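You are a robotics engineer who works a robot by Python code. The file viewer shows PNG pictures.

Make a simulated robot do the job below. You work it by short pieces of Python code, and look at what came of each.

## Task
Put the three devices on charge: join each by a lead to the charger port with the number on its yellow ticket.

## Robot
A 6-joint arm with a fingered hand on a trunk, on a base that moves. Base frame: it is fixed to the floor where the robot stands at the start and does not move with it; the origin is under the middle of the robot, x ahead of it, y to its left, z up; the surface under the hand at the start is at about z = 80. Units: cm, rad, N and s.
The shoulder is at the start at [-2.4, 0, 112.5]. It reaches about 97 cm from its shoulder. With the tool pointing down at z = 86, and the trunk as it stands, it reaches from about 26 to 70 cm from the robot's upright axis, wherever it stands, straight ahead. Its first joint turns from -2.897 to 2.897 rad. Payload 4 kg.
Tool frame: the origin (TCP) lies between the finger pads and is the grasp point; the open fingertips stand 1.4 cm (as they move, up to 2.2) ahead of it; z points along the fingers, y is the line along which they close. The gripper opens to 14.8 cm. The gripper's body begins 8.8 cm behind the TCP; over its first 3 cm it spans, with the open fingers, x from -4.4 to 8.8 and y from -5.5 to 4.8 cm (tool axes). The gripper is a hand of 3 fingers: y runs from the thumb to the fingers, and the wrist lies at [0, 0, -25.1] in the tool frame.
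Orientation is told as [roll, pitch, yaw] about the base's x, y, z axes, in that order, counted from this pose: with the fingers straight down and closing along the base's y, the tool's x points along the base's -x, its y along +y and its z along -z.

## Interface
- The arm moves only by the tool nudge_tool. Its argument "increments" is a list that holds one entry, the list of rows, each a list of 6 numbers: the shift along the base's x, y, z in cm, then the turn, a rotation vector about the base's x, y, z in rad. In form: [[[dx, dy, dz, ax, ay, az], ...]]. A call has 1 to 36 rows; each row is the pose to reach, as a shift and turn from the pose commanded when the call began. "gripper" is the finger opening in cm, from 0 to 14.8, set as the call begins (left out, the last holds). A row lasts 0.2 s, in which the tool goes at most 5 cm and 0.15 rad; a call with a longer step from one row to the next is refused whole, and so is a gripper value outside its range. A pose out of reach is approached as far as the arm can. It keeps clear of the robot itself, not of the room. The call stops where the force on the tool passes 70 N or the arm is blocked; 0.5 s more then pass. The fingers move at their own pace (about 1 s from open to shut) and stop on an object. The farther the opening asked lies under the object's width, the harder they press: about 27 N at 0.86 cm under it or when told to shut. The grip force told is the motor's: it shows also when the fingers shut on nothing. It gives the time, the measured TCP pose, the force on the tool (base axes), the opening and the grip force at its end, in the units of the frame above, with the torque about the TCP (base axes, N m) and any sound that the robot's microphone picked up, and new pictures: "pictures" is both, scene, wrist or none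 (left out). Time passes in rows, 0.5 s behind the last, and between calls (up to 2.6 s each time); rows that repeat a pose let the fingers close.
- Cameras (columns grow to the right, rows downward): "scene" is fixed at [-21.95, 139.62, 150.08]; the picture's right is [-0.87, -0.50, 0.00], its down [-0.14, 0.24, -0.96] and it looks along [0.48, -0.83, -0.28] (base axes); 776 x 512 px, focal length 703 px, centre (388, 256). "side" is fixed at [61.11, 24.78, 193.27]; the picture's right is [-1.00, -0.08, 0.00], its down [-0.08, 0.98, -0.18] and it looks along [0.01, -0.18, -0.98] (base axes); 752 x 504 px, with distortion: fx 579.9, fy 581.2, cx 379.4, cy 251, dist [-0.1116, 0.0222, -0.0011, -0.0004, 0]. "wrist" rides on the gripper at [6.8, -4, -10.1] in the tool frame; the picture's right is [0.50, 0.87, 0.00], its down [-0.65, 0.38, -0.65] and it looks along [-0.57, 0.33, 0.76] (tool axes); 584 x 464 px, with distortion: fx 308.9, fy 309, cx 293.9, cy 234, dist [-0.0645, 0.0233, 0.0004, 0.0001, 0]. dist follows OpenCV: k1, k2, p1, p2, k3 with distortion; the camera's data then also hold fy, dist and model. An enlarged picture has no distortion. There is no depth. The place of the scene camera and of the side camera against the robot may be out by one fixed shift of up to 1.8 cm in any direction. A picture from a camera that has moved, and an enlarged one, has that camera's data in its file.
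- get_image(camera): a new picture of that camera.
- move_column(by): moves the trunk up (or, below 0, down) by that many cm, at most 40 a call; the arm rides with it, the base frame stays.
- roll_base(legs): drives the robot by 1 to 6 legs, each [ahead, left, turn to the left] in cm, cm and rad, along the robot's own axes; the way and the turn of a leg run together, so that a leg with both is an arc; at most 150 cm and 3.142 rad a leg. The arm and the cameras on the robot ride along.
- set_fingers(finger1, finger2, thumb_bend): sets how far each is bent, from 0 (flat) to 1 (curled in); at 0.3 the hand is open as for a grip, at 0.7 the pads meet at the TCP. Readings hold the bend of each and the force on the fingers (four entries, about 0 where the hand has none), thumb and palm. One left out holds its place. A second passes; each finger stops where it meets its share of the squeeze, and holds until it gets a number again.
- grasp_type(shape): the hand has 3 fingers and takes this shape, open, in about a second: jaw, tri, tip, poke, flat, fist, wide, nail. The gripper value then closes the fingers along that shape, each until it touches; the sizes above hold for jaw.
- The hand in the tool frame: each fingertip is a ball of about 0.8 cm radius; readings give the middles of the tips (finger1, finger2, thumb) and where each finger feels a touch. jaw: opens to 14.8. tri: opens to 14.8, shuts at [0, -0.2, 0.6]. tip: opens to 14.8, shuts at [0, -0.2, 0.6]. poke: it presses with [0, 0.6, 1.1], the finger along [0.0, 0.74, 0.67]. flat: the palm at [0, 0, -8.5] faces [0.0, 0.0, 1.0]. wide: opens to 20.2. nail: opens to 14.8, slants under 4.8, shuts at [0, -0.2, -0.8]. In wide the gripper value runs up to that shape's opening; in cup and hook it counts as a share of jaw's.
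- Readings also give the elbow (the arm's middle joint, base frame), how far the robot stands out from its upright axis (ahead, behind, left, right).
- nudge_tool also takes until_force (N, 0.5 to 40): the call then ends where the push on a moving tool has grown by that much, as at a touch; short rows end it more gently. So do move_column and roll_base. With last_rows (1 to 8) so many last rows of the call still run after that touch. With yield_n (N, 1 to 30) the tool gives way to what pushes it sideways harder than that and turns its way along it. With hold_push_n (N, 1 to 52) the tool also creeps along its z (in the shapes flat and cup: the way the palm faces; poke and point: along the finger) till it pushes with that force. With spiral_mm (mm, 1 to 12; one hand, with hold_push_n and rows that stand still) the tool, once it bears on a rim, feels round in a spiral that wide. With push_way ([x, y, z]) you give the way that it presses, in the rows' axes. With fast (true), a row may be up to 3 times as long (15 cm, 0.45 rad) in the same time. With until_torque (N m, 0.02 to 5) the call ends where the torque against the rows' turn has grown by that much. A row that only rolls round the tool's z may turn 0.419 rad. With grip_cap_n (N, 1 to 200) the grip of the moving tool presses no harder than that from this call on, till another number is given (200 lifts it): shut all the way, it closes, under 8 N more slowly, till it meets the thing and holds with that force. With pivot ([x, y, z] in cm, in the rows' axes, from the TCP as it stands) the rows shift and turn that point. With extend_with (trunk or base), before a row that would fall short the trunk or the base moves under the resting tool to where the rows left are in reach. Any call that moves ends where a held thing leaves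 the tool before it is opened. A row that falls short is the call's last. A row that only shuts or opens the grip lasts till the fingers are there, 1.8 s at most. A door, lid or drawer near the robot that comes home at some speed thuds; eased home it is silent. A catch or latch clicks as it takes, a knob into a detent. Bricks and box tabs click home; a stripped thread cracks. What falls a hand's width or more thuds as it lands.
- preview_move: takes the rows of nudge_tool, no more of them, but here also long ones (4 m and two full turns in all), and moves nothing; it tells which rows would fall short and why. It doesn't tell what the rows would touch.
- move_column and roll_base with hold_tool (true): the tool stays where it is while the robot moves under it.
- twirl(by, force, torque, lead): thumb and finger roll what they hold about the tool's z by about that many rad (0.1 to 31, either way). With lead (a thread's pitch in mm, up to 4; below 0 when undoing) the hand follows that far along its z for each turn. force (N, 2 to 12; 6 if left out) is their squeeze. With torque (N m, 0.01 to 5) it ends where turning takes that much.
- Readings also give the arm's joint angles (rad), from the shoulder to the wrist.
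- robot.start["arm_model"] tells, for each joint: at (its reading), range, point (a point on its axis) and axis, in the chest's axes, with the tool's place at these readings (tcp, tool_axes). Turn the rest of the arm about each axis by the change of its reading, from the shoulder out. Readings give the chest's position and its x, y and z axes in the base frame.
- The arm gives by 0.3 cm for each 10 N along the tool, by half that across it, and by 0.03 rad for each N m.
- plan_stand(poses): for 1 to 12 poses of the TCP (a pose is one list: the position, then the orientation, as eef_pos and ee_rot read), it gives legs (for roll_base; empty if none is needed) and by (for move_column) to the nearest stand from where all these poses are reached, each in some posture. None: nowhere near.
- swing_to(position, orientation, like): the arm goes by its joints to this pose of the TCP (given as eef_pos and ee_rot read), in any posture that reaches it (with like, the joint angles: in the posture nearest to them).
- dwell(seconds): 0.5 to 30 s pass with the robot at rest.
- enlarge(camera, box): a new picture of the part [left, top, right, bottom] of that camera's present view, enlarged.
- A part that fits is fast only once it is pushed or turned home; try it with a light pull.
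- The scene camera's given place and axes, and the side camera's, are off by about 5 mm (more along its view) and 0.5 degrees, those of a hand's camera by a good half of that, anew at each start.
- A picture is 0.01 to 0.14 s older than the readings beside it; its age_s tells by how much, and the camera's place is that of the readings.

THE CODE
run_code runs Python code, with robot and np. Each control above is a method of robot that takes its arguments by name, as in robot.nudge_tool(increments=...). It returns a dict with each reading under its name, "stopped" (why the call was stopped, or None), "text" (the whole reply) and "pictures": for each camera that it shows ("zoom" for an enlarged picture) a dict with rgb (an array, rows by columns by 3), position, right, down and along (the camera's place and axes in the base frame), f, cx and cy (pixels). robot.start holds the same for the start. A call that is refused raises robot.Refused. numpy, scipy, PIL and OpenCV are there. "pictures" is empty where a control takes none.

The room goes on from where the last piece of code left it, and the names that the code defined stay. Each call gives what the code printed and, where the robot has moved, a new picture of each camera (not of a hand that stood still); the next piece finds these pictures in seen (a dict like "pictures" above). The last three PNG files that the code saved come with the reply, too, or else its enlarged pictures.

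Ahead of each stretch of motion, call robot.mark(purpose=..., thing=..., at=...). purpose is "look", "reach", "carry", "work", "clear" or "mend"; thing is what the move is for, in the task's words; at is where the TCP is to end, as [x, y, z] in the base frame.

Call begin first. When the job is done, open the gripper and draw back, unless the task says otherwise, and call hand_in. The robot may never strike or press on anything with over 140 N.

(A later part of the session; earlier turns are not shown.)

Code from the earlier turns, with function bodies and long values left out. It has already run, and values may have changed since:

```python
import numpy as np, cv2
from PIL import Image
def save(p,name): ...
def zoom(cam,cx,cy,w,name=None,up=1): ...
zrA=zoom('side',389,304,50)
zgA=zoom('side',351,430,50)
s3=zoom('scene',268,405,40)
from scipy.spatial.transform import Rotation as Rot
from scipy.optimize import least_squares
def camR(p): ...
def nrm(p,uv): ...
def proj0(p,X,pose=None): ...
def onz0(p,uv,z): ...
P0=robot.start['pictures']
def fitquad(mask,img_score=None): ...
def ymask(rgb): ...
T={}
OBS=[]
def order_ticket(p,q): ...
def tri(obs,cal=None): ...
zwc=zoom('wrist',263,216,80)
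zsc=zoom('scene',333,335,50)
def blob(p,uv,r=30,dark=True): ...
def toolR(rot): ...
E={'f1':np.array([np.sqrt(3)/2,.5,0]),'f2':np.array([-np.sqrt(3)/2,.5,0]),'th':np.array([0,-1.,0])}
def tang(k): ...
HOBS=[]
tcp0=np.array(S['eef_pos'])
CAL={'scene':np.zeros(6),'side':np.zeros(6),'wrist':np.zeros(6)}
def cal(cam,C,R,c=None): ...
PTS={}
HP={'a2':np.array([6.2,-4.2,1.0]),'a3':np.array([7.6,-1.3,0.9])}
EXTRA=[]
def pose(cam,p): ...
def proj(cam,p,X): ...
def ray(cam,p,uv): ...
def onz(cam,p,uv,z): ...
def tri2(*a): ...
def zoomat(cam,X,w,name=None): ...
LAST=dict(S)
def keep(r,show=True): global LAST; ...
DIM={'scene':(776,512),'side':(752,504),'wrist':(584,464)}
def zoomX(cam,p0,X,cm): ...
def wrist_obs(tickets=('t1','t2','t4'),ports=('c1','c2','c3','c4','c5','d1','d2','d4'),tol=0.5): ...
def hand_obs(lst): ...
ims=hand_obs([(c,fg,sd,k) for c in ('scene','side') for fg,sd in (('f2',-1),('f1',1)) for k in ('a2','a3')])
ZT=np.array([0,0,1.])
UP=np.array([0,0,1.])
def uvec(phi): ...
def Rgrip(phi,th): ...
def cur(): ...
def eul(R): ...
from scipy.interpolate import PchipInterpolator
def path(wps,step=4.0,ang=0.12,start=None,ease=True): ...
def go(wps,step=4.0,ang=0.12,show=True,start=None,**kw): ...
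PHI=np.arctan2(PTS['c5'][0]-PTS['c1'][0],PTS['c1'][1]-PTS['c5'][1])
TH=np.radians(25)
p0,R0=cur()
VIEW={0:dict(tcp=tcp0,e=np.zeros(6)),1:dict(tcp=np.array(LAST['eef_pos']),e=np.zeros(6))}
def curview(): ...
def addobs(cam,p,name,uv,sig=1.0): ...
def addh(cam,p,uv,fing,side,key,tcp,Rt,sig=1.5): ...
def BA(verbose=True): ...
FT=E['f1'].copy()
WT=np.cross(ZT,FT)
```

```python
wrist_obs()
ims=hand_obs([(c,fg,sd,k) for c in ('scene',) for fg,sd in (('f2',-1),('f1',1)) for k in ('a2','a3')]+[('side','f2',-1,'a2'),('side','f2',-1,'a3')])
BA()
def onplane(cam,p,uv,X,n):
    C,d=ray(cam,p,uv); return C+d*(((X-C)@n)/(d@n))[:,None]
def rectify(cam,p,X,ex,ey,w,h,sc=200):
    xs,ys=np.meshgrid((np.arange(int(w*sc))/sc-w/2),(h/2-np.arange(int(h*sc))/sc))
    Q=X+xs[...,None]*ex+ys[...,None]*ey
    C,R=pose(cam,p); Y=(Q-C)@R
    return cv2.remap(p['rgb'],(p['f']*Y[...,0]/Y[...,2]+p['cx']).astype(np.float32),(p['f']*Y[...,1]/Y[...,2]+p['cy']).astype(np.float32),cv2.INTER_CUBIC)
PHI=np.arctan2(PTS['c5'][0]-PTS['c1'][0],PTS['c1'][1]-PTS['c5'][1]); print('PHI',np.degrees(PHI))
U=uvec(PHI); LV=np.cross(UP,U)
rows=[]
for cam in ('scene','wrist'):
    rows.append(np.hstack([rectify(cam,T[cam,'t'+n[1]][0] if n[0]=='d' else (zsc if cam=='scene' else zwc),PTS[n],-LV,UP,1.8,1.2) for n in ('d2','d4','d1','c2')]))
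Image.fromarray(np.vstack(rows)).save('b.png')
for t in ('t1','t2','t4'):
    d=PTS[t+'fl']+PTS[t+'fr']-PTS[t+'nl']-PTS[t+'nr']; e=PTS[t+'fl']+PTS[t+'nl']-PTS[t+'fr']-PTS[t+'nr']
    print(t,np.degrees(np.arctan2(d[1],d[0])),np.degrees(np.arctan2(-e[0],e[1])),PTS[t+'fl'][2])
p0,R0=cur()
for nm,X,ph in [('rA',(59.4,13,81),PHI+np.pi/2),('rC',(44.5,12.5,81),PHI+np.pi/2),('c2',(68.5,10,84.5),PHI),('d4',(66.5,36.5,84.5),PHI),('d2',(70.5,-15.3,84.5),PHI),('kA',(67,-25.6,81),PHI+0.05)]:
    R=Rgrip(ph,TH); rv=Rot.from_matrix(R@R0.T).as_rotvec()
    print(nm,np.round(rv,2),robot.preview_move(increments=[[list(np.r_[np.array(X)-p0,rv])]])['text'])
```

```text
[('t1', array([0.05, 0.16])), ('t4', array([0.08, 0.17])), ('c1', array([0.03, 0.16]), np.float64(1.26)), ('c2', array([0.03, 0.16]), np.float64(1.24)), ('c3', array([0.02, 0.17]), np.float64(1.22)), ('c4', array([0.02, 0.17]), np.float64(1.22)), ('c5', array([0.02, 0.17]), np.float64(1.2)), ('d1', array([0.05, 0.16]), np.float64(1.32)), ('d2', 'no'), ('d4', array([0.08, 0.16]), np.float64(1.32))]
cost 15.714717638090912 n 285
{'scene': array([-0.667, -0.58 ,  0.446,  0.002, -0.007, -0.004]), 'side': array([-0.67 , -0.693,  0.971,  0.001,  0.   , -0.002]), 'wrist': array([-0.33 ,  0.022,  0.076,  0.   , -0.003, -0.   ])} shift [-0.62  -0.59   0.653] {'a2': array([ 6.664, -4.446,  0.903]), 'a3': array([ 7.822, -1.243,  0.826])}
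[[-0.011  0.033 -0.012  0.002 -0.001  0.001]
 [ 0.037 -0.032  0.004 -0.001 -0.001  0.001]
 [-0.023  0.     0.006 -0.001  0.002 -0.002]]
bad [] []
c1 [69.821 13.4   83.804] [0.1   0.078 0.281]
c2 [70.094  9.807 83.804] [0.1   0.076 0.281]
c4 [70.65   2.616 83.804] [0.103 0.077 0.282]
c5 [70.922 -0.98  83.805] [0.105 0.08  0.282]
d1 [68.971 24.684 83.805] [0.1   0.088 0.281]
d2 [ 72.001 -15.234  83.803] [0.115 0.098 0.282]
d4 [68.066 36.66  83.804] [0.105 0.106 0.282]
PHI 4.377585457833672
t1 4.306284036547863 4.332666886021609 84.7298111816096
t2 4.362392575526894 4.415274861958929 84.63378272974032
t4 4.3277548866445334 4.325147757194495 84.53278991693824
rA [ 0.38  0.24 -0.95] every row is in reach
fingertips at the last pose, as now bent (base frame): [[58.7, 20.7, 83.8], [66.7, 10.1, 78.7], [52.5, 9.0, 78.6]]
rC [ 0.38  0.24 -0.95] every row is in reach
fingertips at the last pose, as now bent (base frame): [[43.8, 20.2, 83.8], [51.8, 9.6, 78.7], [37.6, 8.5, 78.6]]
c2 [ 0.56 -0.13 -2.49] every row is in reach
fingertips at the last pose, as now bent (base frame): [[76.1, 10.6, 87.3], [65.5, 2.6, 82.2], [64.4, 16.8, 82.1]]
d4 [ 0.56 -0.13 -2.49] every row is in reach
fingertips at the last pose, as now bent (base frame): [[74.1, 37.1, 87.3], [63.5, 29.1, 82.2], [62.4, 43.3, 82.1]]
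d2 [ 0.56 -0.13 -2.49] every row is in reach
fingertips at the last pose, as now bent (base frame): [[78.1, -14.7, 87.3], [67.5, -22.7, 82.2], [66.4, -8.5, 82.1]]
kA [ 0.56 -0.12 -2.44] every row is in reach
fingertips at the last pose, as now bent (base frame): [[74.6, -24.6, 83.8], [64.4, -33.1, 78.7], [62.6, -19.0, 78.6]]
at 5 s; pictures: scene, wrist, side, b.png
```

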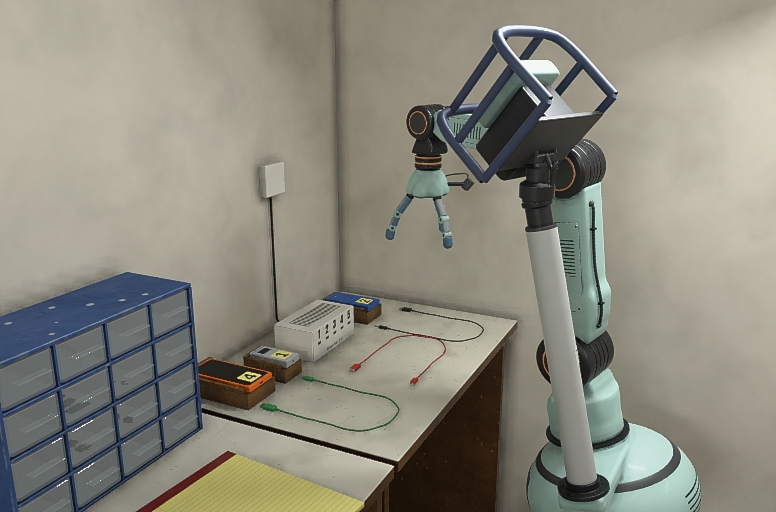

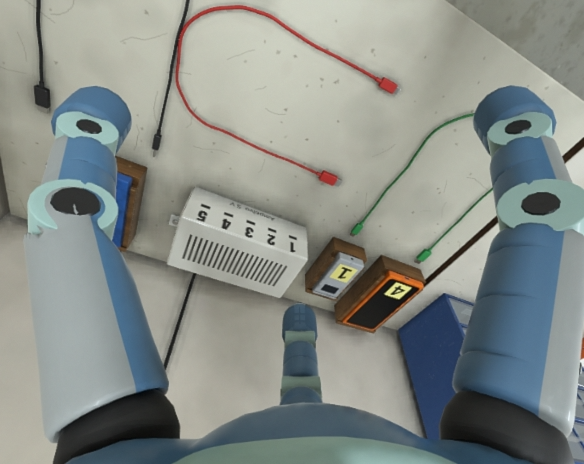

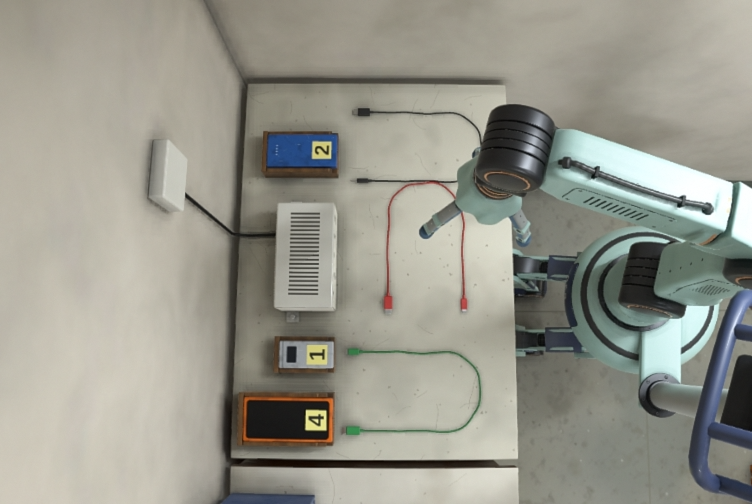

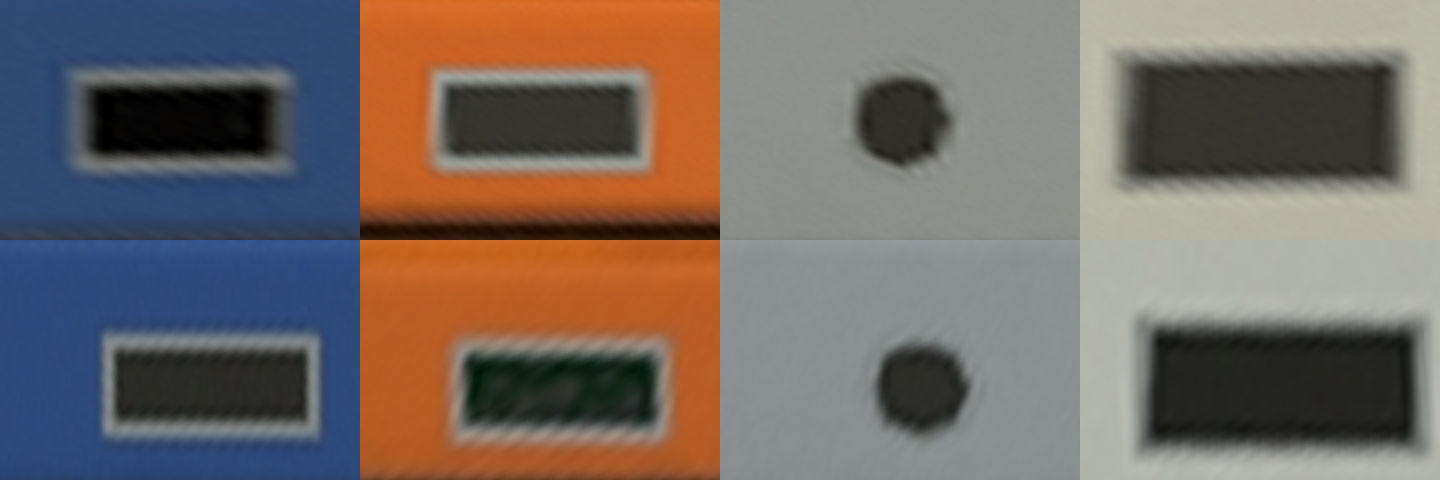

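```python
robot.mark(purpose='reach',thing="red lead's big plug",at=[59.4,13.5,81.6])
r=keep(robot.grasp_type(shape='wide'))
r=keep(robot.set_fingers(finger2=0.61,thumb_bend=0.61))
```

```text
t: 5.6
eef_pos: [47.75, 1.46, 111.07]
ee_rot: [-0.001, 0.003, -0.004]
contact_force: [0.0, -0.1, -0.2]
wrist_torque: [0.01, 0.02, -0.02]
gripper_width: 20.19
gripper_force: 0.1
shape: wide
bend: [0.05, 0.05, 0.0]
finger forces: [0.0, 0.1, 0.0, 0.0, 0.1, 0.0]
fingertips: [[9.54, 5.57, -1.04], [-9.57, 5.5, -1.15], [0.03, -10.92, -1.28]]
joint angles: [0.209, -0.243, 0.0, 1.515, 0.047, 1.649, -1.772]
elbow: [14.24, 7.99, 129.58]
trunk travel left (down, up): [-7.5, 24.2]
robot x, y, heading: [13.65, 6.56, -0.003]
stands out: [44.9, 31.7, 35.2, 26.0]
chest position: [8.08, 7.17, 92.93]
chest axes: [[0.9741, -0.003, -0.226], [0.0031, 1.0, 0.0], [0.226, -0.0007, 0.9741]]
t: 6.9
eef_pos: [47.58, 1.4, 111.06]
ee_rot: [-0.001, 0.003, -0.004]
contact_force: [0.2, 0.0, -0.9]
mean force: [-0.1, -0.06, 0.07]
wrist_torque: [0.0, 0.03, 0.02]
gripper_width: 13.23
gripper_force: 0.0
shape: fingers
bend: [0.04, 0.47, 0.3]
finger forces: [0.0, 0.1, 0.0, 0.0, 0.1, 0.1]
fingertips: [[9.63, 5.48, -1.23], [-4.18, 2.38, 1.11], [-0.04, -5.3, 1.47]]
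joint angles: [0.209, -0.243, 0.0, 1.515, 0.047, 1.648, -1.772]
elbow: [14.24, 7.99, 129.58]
trunk travel left (down, up): [-7.5, 24.2]
robot x, y, heading: [13.65, 6.56, -0.003]
stands out: [40.7, 31.7, 35.2, 26.0]
chest position: [8.08, 7.17, 92.93]
chest axes: [[0.9741, -0.003, -0.226], [0.0031, 1.0, 0.0], [0.226, -0.0007, 0.9741]]
at 7 s; pictures: scene, wrist, side
```

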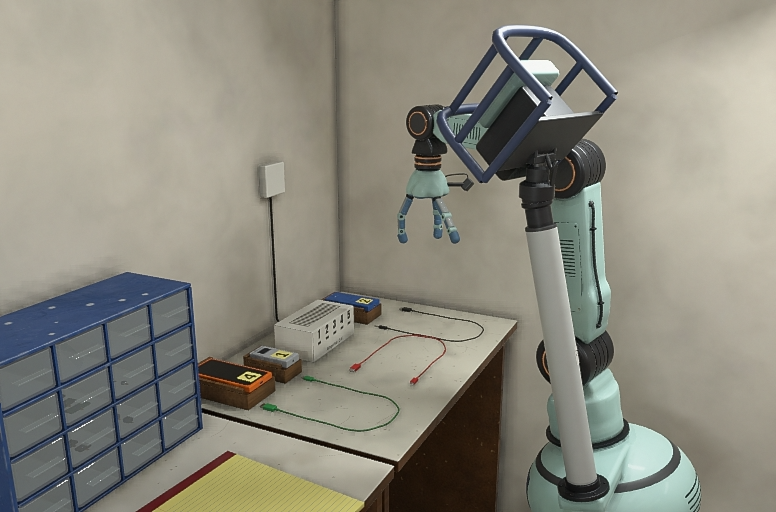

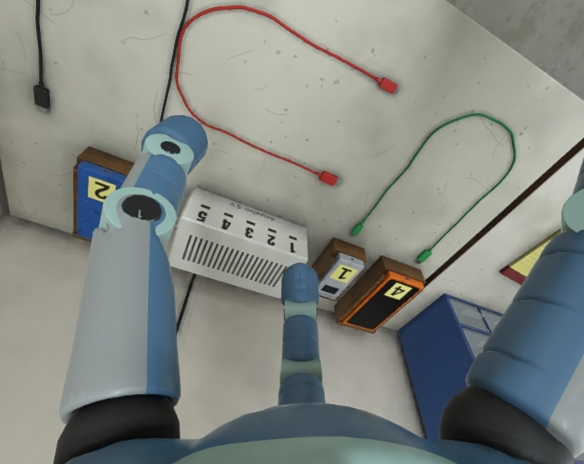

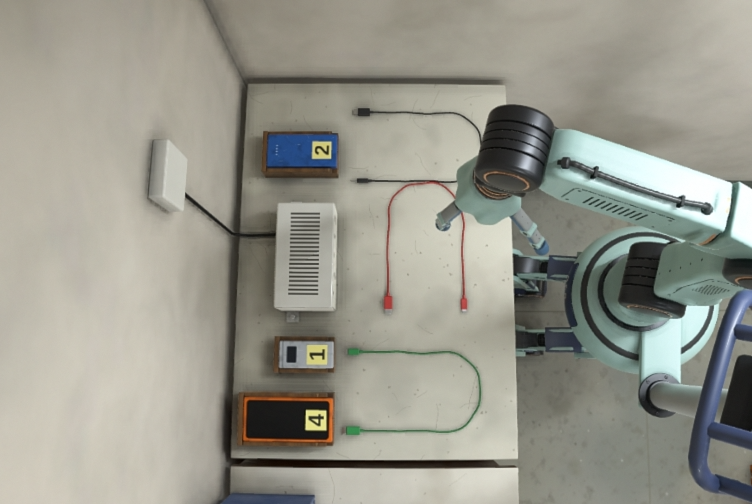

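```python
g=robot.get_image(camera='scene'); print(g.keys()); print(g['text'])
q=robot.preview_move(increments=[[[0,0,0,0,0,0]]]); print(q['text']); print(q.keys())
hs2=zoomX('scene',P0['scene'],np.array(LAST['eef_pos'])+[0,0,4],24,); save(hs2,'a.png')
```

```text
dict_keys(['stopped', 'text', 'taken', 'pictures'])
taken
every row is in reach
fingertips at the last pose, as now bent (base frame): [[38.1, 7.0, 112.2], [51.9, 3.8, 109.8], [47.7, -3.9, 109.5]]
dict_keys(['stopped', 'text', 'every row is in reach', 'fingertips at the last pose, as now bent (base frame)', 'pictures'])
at 7 s; pictures: scene, wrist, side, a.png
```

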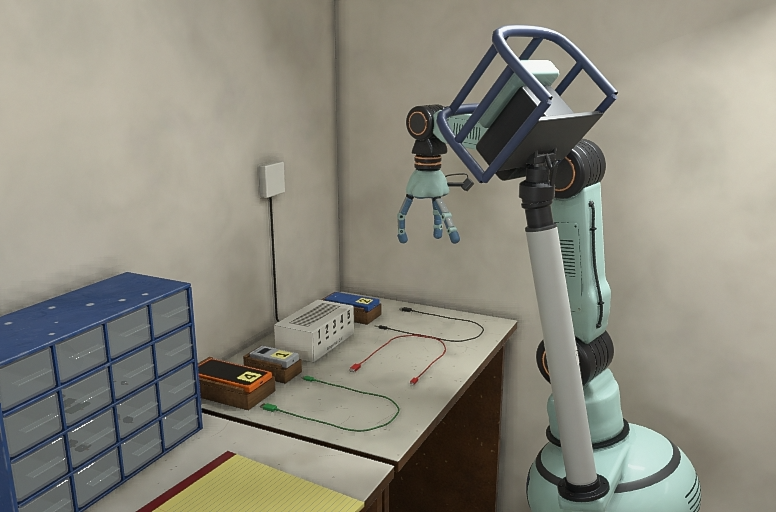

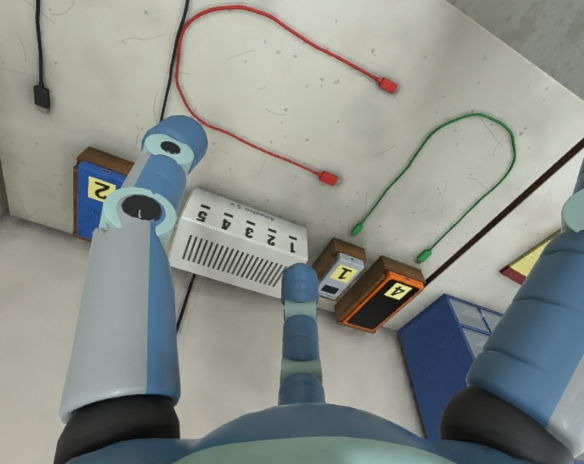

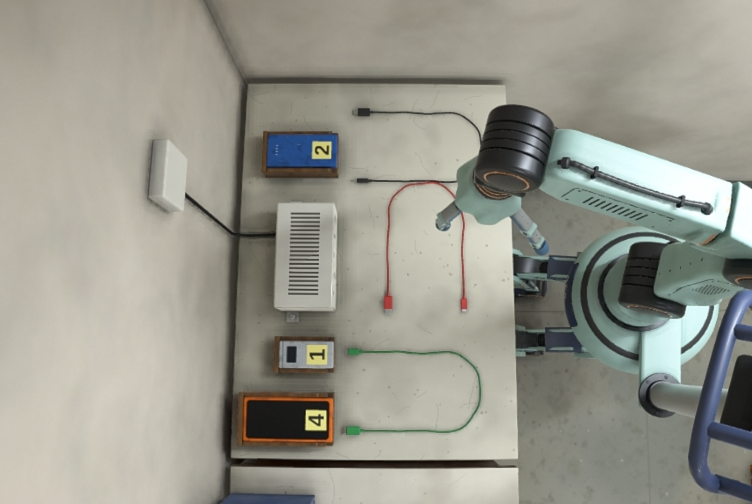

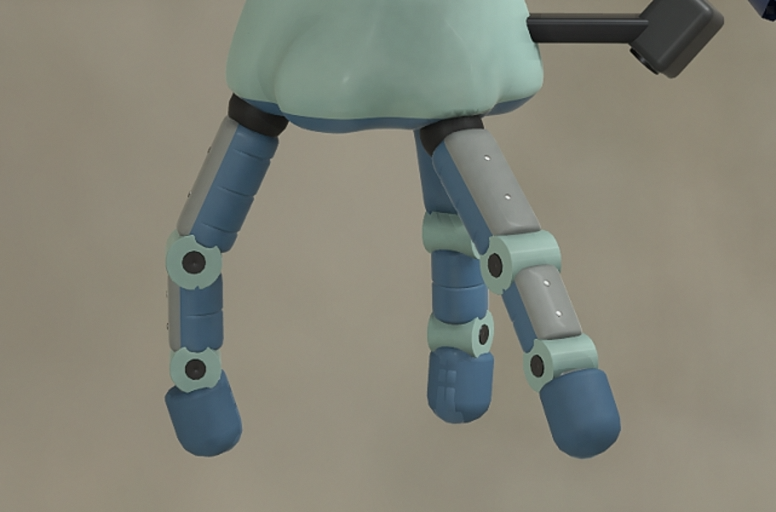

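```python
ZT0=79.65  # table in the cameras' fit (to be refined)
def plug_from_side(p,corners,tip,z):
    W=onz('side',p,list(corners)+[tip],z); c=W[:4].mean(0)
    ed=[W[(i+1)%4]-W[i] for i in range(4)]; d=W[4]-c; d/=np.linalg.norm(d)
    ed=[e*np.sign(e@d) for e in ed if abs(e@d)/np.linalg.norm(e)>0.8]
    a=sum(ed); a=a/np.linalg.norm(a)+d
    return c,np.arctan2(a[1],a[0])
c,ph=plug_from_side(zrA,[(303,134),(423,134),(423,329),(303,329)],(362,398),80.3); print(c,np.degrees(ph))
R=Rgrip(ph,TH)
def pinch_tool(r,z=0.6): return -FT*r/2+np.array([0,0,z])
tgt=c-0.35*uvec(ph); tgt[2]=85.5
r=go([(tgt-R@pinch_tool(1.85),R)],step=4.5,ang=0.13)
r=keep(robot.set_fingers(finger2=0.61,thumb_bend=0.61))
```

```text
[59.481 13.756 80.3  ] 94.25846687005918
t: 9.6
eef_pos: [59.55, 14.13, 86.39]
ee_rot: [0.231, 0.369, -0.927]
contact_force: [-0.1, -0.9, 0.0]
wrist_torque: [0.01, 0.01, 0.0]
gripper_width: 11.07
gripper_force: 0.0
shape: fingers
bend: [0.04, 0.61, 0.61]
finger forces: [0.0, 0.1, 0.0, 0.0, 0.0, 0.1]
fingertips: [[9.63, 5.48, -1.23], [-2.08, 1.24, 0.62], [-0.06, -2.4, 0.66]]
joint angles: [0.075, 0.187, 0.0, 1.742, 0.501, 1.108, -0.934]
elbow: [29.42, 6.42, 125.05]
joints allow a turn about the tool's z of: [3.84, -2.094]
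trunk travel left (down, up): [-7.5, 24.2]
robot x, y, heading: [13.65, 6.56, -0.003]
stands out: [52.2, 31.6, 35.2, 26.0]
chest position: [8.08, 7.17, 92.94]
chest axes: [[0.9741, -0.003, -0.2261], [0.0031, 1.0, 0.0], [0.2261, -0.0007, 0.9741]]
t: 10.5
eef_pos: [59.5, 14.08, 86.39]
ee_rot: [0.228, 0.37, -0.929]
contact_force: [-0.4, -0.5, 0.1]
mean force: [0.1, 0.05, -0.06]
wrist_torque: [-0.01, -0.04, -0.01]
gripper_width: 11.07
gripper_force: 0.1
shape: fingers
bend: [0.04, 0.61, 0.61]
finger forces: [0.1, 0.1, 0.1, 0.0, 0.1, 0.0]
fingertips: [[9.63, 5.48, -1.23], [-2.08, 1.24, 0.62], [-0.06, -2.4, 0.66]]
joint angles: [0.077, 0.187, 0.0, 1.742, 0.501, 1.11, -0.932]
elbow: [29.42, 6.42, 125.05]
trunk travel left (down, up): [-7.5, 24.2]
robot x, y, heading: [13.65, 6.56, -0.003]
stands out: [52.2, 31.7, 35.2, 26.0]
chest position: [8.08, 7.17, 92.93]
chest axes: [[0.9741, -0.003, -0.226], [0.0031, 1.0, 0.0], [0.226, -0.0007, 0.9741]]
at 11 s; pictures: scene, wrist, side
```

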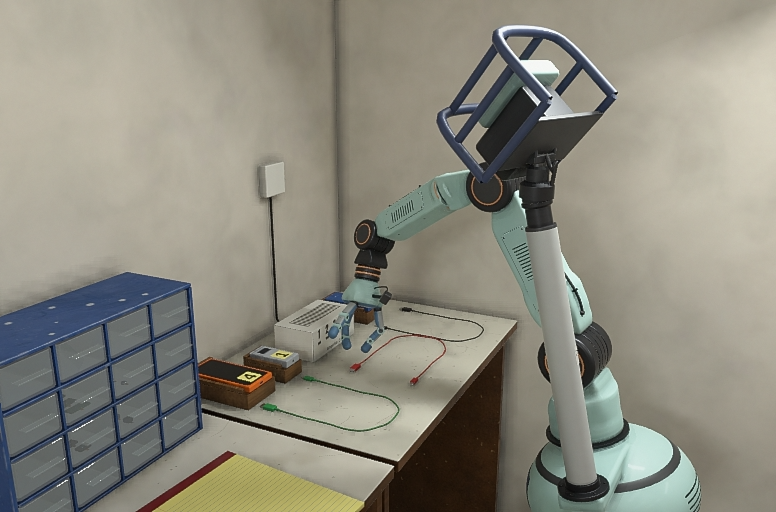

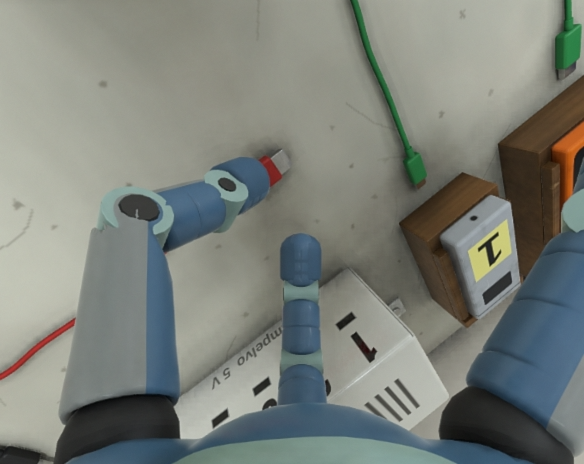

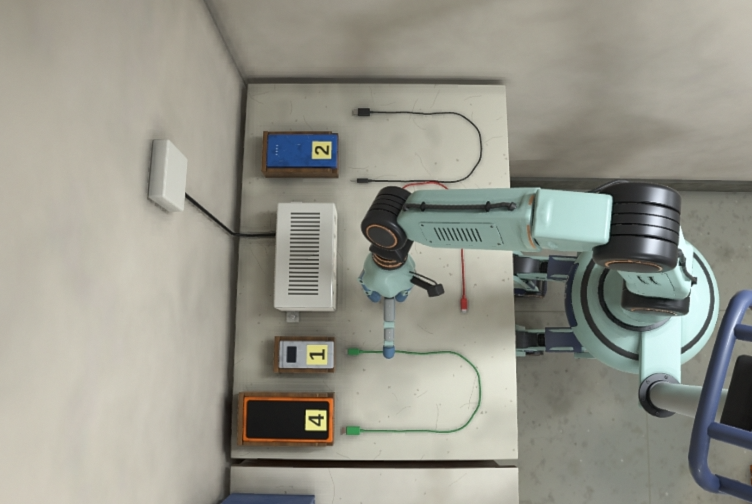

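```python
wrist_obs(tickets=('t1',),ports=('c1','c2','c3','d1'))
tcp,Rt=cur()
a=zoomX('scene',P0['scene'],tcp+[0,0,1],22,); save(a,'a.png')
b=zoomX('side',P0['side'],tcp+[0,2,3],22); save(b,'b.png')
w0=robot.get_image(camera='wrist')['pictures']['wrist']
wz=zoomX('wrist',w0,[59.4,15,80.2],7); save(wz,'c.png')
```

```text
[('t1', array([-0.04,  0.04])), ('c1', array([-0.03,  0.02]), np.float64(1.18)), ('c2', 'no'), ('c3', array([-0.01, -0.02]), np.float64(1.12)), ('d1', array([-0.04,  0.05]), np.float64(1.29))]
at 11 s; pictures: a.png, b.png, c.png
```

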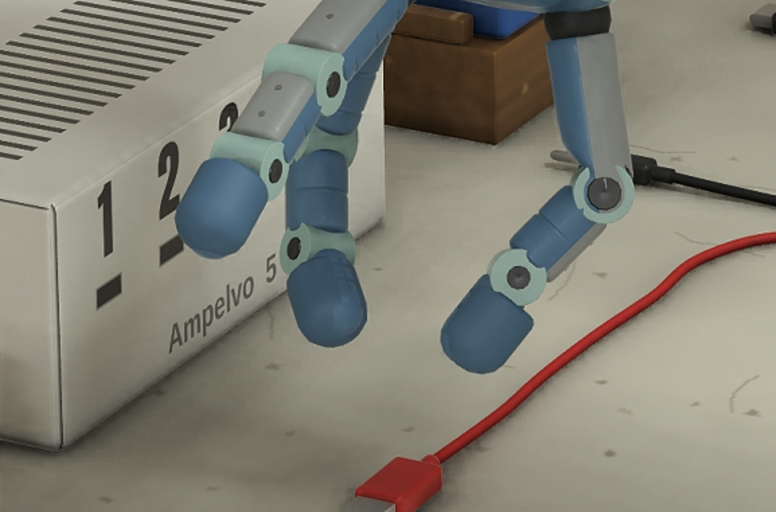

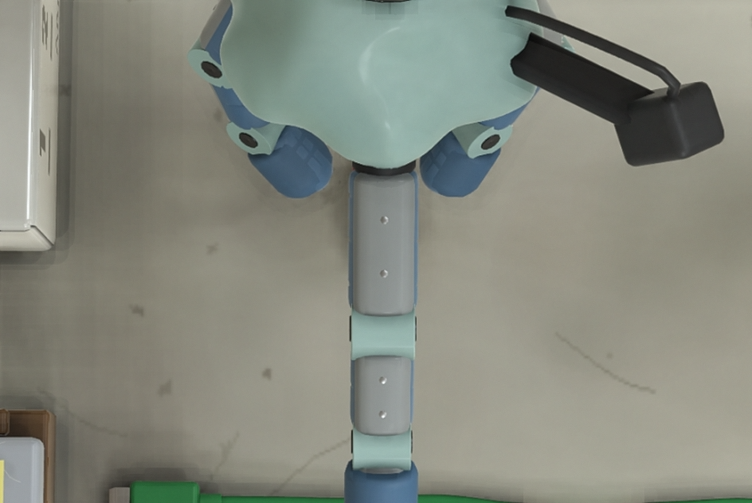

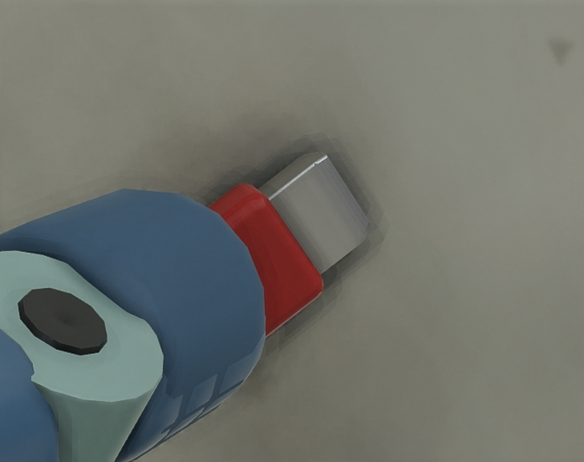

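```python
BA()
c,ph=plug_from_side(zrA,[(303,134),(423,134),(423,329),(303,329)],(362,398),PTS['c1'][2]-3.5); print(c,np.degrees(ph))
print(tri2(('side',zgA,(560,260)),('scene',s3,(548,331))))
def curc():
    """current pose, corrected by the fitted reading error if this view was fitted"""
    p,R=cur()
    for k,v in VIEW.items():
        if np.allclose(v['tcp'],p): return p+v['e'][:3],Rot.from_rotvec(v['e'][3:]).as_matrix()@R
    return p,R
R=Rgrip(ph,TH); tgt=c-0.35*uvec(ph); tgt[2]=81.3
r=go([(tgt-R@pinch_tool(1.85),R)],step=2.0,start=curc(),show=False); print(r['eef_pos'],r['stopped'])
r=keep(robot.nudge_tool(increments=[[[0,0,-0.15*i,0,0,0] for i in range(1,10)]],until_force=3))
def tipsw():
    p,R=cur(); return p+np.array(LAST['fingertips'])@R.T
print(tipsw())
```

```text
cost 16.49319512880137 n 305
{'scene': array([-0.725, -0.493,  0.398,  0.002, -0.007, -0.003]), 'side': array([-0.707, -0.632,  0.969,  0.001, -0.   , -0.002]), 'wrist': array([-0.318, -0.019,  0.096, -0.   , -0.004, -0.001])} shift [-0.664 -0.521  0.63 ] {'a2': array([ 6.674, -4.403,  0.912]), 'a3': array([ 7.831, -1.197,  0.833])}
[[-0.018  0.032 -0.012  0.002 -0.001  0.001]
 [ 0.037 -0.029  0.006 -0.001 -0.001  0.001]
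 [-0.013 -0.004 -0.003 -0.001  0.002 -0.002]
 [-0.004  0.002  0.007 -0.001 -0.     0.   ]]
bad [] []
c1 [69.873 13.389 83.724] [0.057 0.065 0.158]
c2 [70.146  9.796 83.723] [0.058 0.064 0.158]
c4 [70.704  2.598 83.723] [0.061 0.064 0.158]
c5 [70.976 -1.002 83.724] [0.063 0.065 0.158]
d1 [69.023 24.683 83.724] [0.059 0.071 0.157]
d2 [ 72.059 -15.271  83.722] [0.077 0.073 0.158]
d4 [68.115 36.668 83.723] [0.067 0.081 0.157]
[59.527 13.747 80.224] 94.26172585299157
(array([62.292, 38.632, 79.93 ]), [array([ 0.8, -0.6]), array([-1., -0.])])
[59.48, 13.9, 82.34] None
t: 13.1
eef_pos: [59.48, 13.92, 82.07]
ee_rot: [0.228, 0.382, -0.928]
contact_force: [0.1, 0.3, 0.8]
wrist_torque: [-0.01, 0.02, 0.02]
gripper_width: 11.12
gripper_force: 0.3
shape: fingers
bend: [0.04, 0.61, 0.6]
finger forces: [0.1, 0.0, 0.1, 0.0, 0.7, 0.0]
fingertips: [[9.63, 5.48, -1.23], [-2.08, 1.24, 0.62], [0.01, -2.51, 0.53]]
touch: [-, -, [-0.52, -2.67, 1.47]]
joint angles: [0.08, 0.251, 0.0, 1.782, 0.536, 1.028, -0.997]
elbow: [31.34, 5.79, 123.64]
joints allow a turn about the tool's z of: [4.014, -1.92]
trunk travel left (down, up): [-7.6, 24.0]
robot x, y, heading: [13.65, 6.56, -0.003]
stands out: [52.4, 31.7, 35.2, 26.0]
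chest position: [8.08, 7.17, 92.93]
chest axes: [[0.9741, -0.003, -0.226], [0.0031, 1.0, 0.0], [0.226, -0.0007, 0.9741]]
stopped in row 4: the force on the tool changed by as much as was asked; the commanded pose now lies on the row's line, as far along as the tool got
[[58.718 23.379 87.921]
 [61.644 13.28  80.994]
 [57.371 12.857 81.068]]
at 13 s; pictures: scene, wrist, side
```

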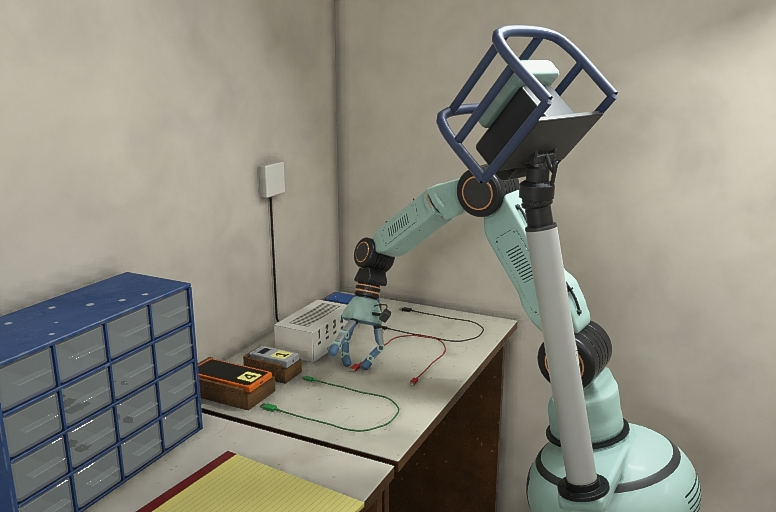

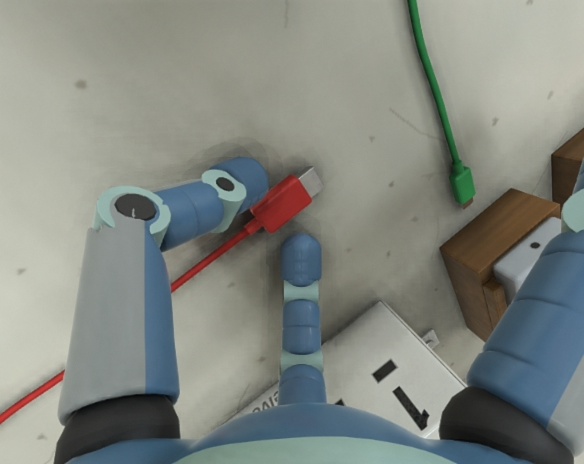

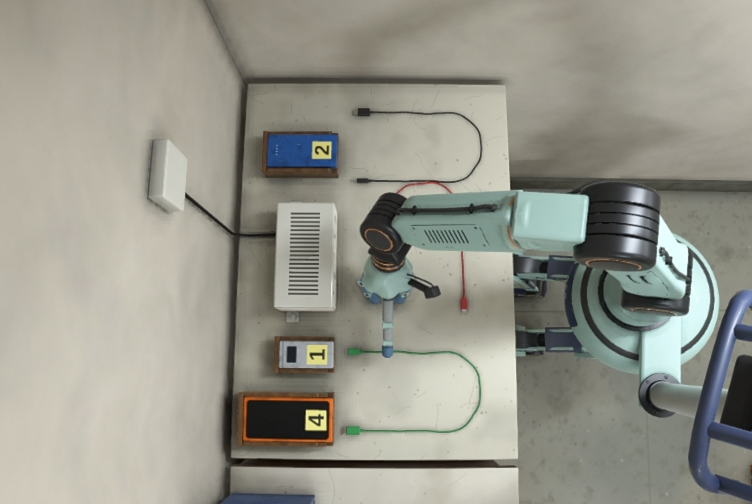

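```python
tcp,Rt=cur()
a=zoomX('scene',P0['scene'],[59.5,13,80.8],9); 
w0=robot.get_image(camera='wrist')['pictures']['wrist']
wz=zoomX('wrist',w0,[59.5,13.3,80.5],8)
Image.fromarray(cv2.resize(a['rgb'],None,fx=1.6,fy=1.6,interpolation=cv2.INTER_CUBIC)).save('a.png')
Image.fromarray(cv2.resize(wz['rgb'],None,fx=1.6,fy=1.6,interpolation=cv2.INTER_CUBIC)).save('b.png')
```

```text
at 13 s; pictures: a.png, b.png
```

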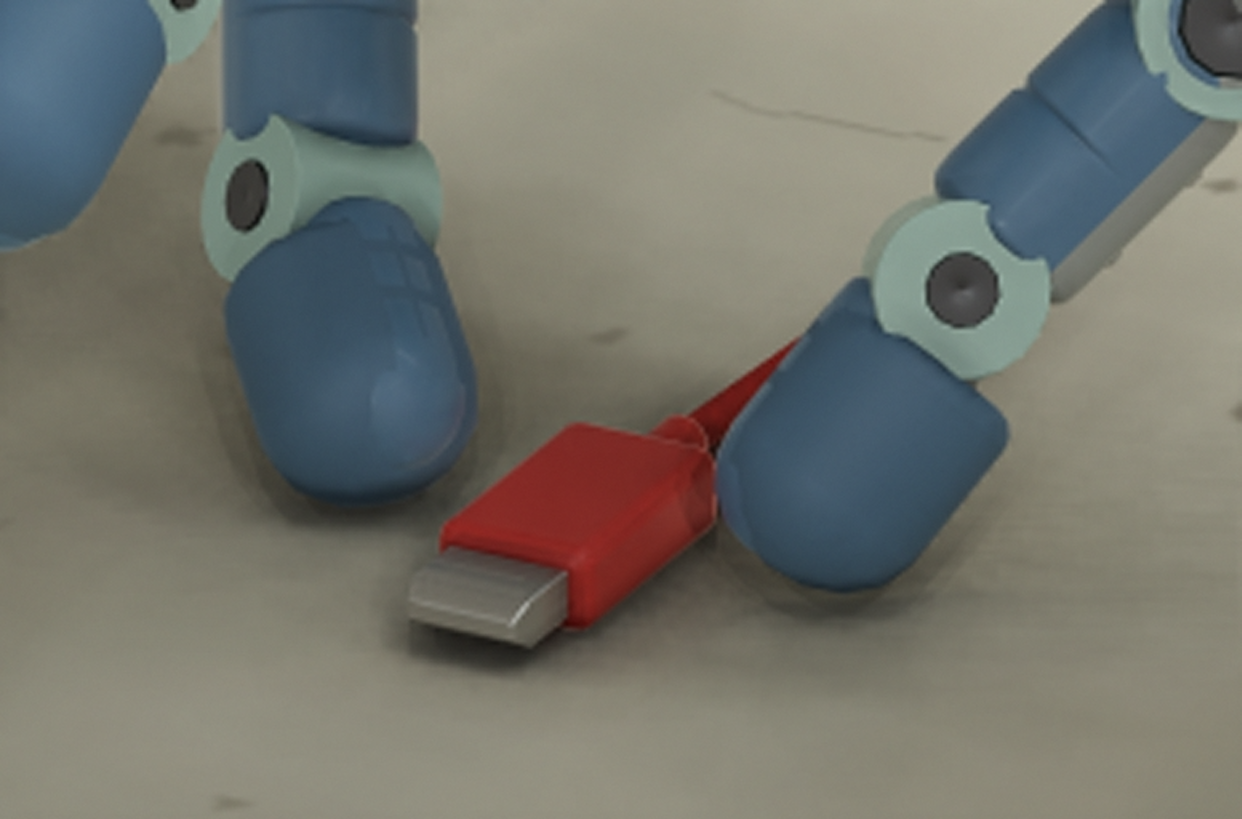

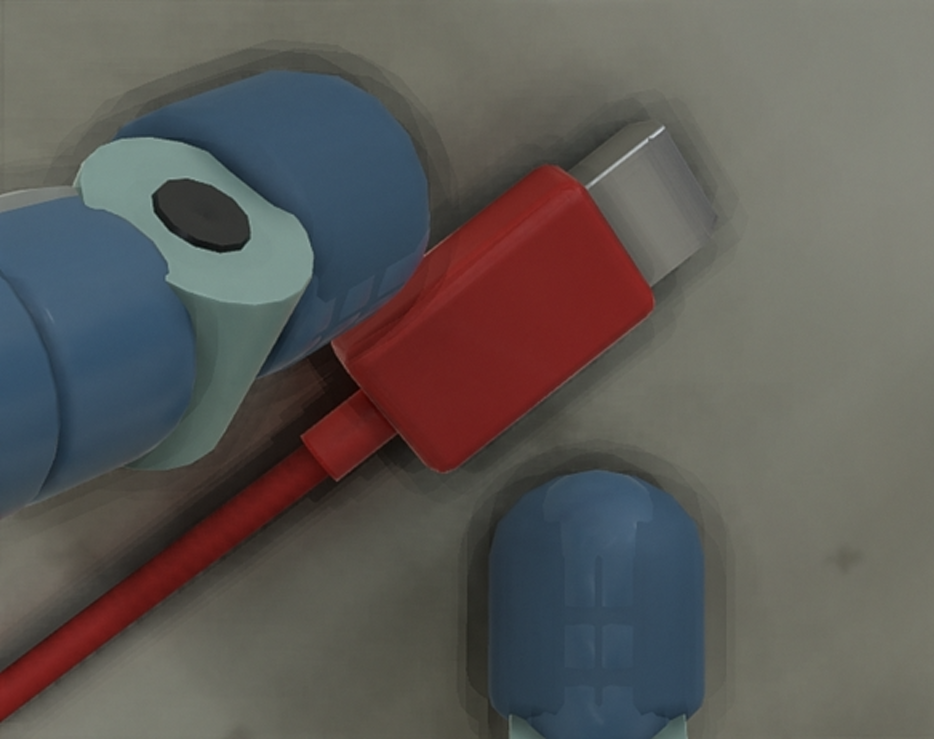

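```python
def brief(r,extra=()):
    global LAST
    LAST=r
    print({k:r.get(k) for k in ('t','eef_pos','ee_rot','contact_force','mean force','wrist_torque','gripper_force','bend','finger forces','fingertips','touch','stopped')+tuple(extra) if r.get(k) is not None})
    for l in r['text'].split('\n'):
        if any(w in l.lower() for w in ('sound','click','thud','heard','sank','spiral','short','left the','slid')): print('  >>',l)
    return r
r=brief(robot.nudge_tool(increments=[[[0,0,-0.15,0,0,0]]]))
r=keep(robot.set_fingers(finger2=0.72,thumb_bend=0.72))
print(tipsw())
a=zoomX('scene',P0['scene'],[59.5,13,80.8],9); 
w0=robot.get_image(camera='wrist')['pictures']['wrist']
wz=zoomX('wrist',w0,[59.5,13.3,80.5],8)
def side_by(*ims,h=600):
    return np.hstack([cv2.resize(i,(int(i.shape[1]*h/i.shape[0]),h),interpolation=cv2.INTER_CUBIC) for i in ims])
Image.fromarray(side_by(a['rgb'],wz['rgb'])).save('a.png')
```

```text
{'t': 13.7, 'eef_pos': [59.4, 13.97, 81.98], 'ee_rot': [0.226, 0.379, -0.928], 'contact_force': [-1.8, -0.8, 4.4], 'wrist_torque': [-0.1, 0.1, 0.0], 'gripper_force': 2.5, 'bend': [0.04, 0.61, 0.62], 'finger forces': [0.1, 0.4, 0.0, 0.1, 4.5, 0.1], 'fingertips': [[9.63, 5.48, -1.23], [-2.08, 1.24, 0.62], [-0.02, -2.3, 0.58]], 'touch': [None, [-2.31, 0.84, 1.46], [-0.51, -2.43, 1.55]]}
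t: 14.7
eef_pos: [59.46, 13.92, 82.14]
ee_rot: [0.232, 0.374, -0.929]
contact_force: [0.8, -2.0, 5.6]
mean force: [0.2, -1.62, 4.83]
wrist_torque: [-0.05, -0.03, -0.02]
gripper_width: 10.48
gripper_force: 7.3
shape: fingers
bend: [0.04, 0.64, 0.69]
finger forces: [0.1, 8.2, 0.0, 0.0, 6.7, 0.0]
fingertips: [[9.63, 5.48, -1.23], [-1.3, 0.9, 0.89], [0.05, -1.4, 0.89]]
touch: [-, [-1.18, 0.46, 1.23], [-0.3, -1.05, 1.11]]
joint angles: [0.08, 0.246, 0.0, 1.787, 0.538, 1.021, -0.997]
elbow: [31.35, 5.94, 123.89]
trunk travel left (down, up): [-7.6, 24.0]
robot x, y, heading: [13.65, 6.56, -0.003]
stands out: [52.2, 31.7, 35.1, 26.0]
chest position: [8.05, 7.15, 92.93]
chest axes: [[0.9742, -0.003, -0.2258], [0.0031, 1.0, 0.0002], [0.2258, -0.0009, 0.9742]]
[[58.676 23.405 87.945]
 [60.906 13.79  81.051]
 [58.245 13.612 81.052]]
at 15 s; pictures: scene, wrist, side, a.png
```

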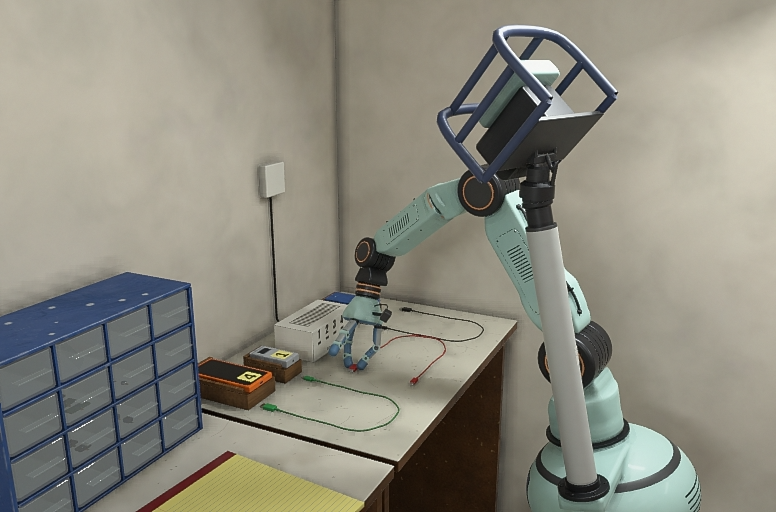

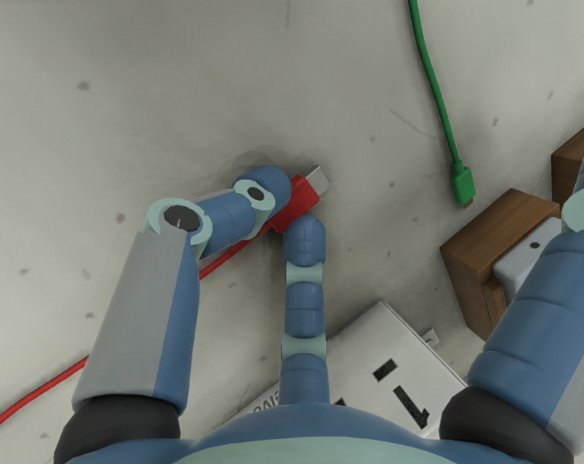

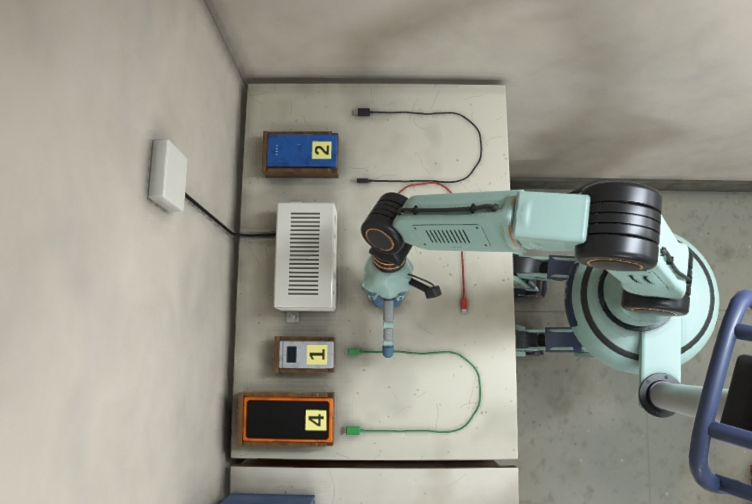

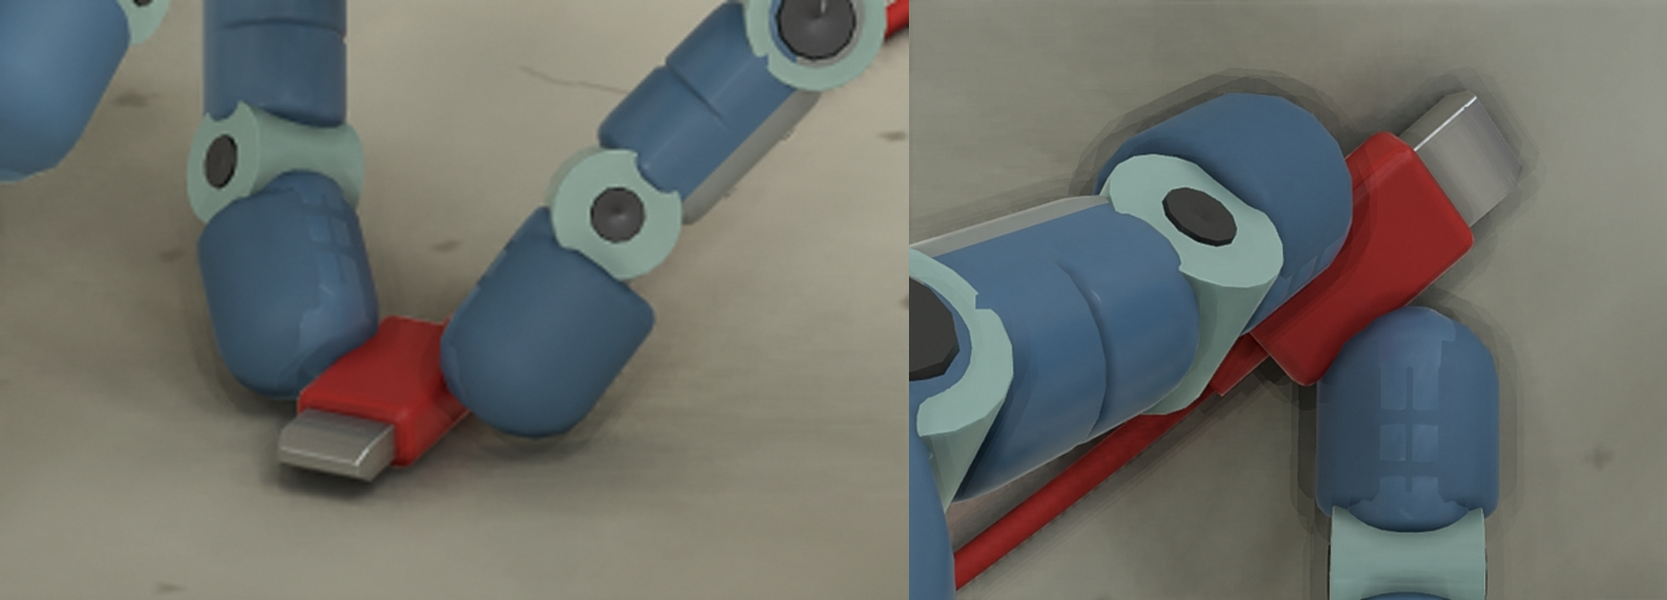

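```python
robot.mark(purpose='carry',thing="red lead's big plug",at=[67.0,9.6,85.6])
r=brief(robot.nudge_tool(increments=[[[0,0,z,0,0,0] for z in (0.4,1.0,1.8,2.6,3.3,3.7)]]))
print(tipsw())
def look(X,cm=8,name='a.png',side=False):
    a=zoomX('scene',P0['scene'],X,cm); 
    w0=robot.get_image(camera='wrist')['pictures']['wrist']
    wz=zoomX('wrist',w0,X,cm)
    ims=[a,wz]
    if side: ims.append(zoomX('side',P0['side'],X,cm))
    Image.fromarray(side_by(*[i['rgb'] for i in ims])).save(name)
    return ims
a,wz=look(tipsw()[1:].mean(0)+[0,0.6,-0.5])
```

```text
{'t': 16.2, 'eef_pos': [59.57, 13.88, 84.24], 'ee_rot': [0.232, 0.376, -0.928], 'contact_force': [0.0, -0.1, -0.3], 'wrist_torque': [0.01, 0.01, -0.02], 'gripper_force': 0.0, 'bend': [0.04, 0.69, 0.7], 'finger forces': [0.0, 0.0, 0.0, 0.0, 0.0, 0.0], 'fingertips': [[9.63, 5.48, -1.23], [-0.69, 0.34, 0.83], [0.03, -1.01, 0.68]], 'stopped': 'stopped in row 6: the held thing left the tool; the commanded pose is now the measured one'}
  >> stopped in row 6: the held thing left the tool; the commanded pose is now the measured one
[[58.784 23.355 90.062]
 [60.212 13.893 83.308]
 [58.695 13.67  83.419]]
at 16 s; pictures: scene, wrist, side, a.png
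```

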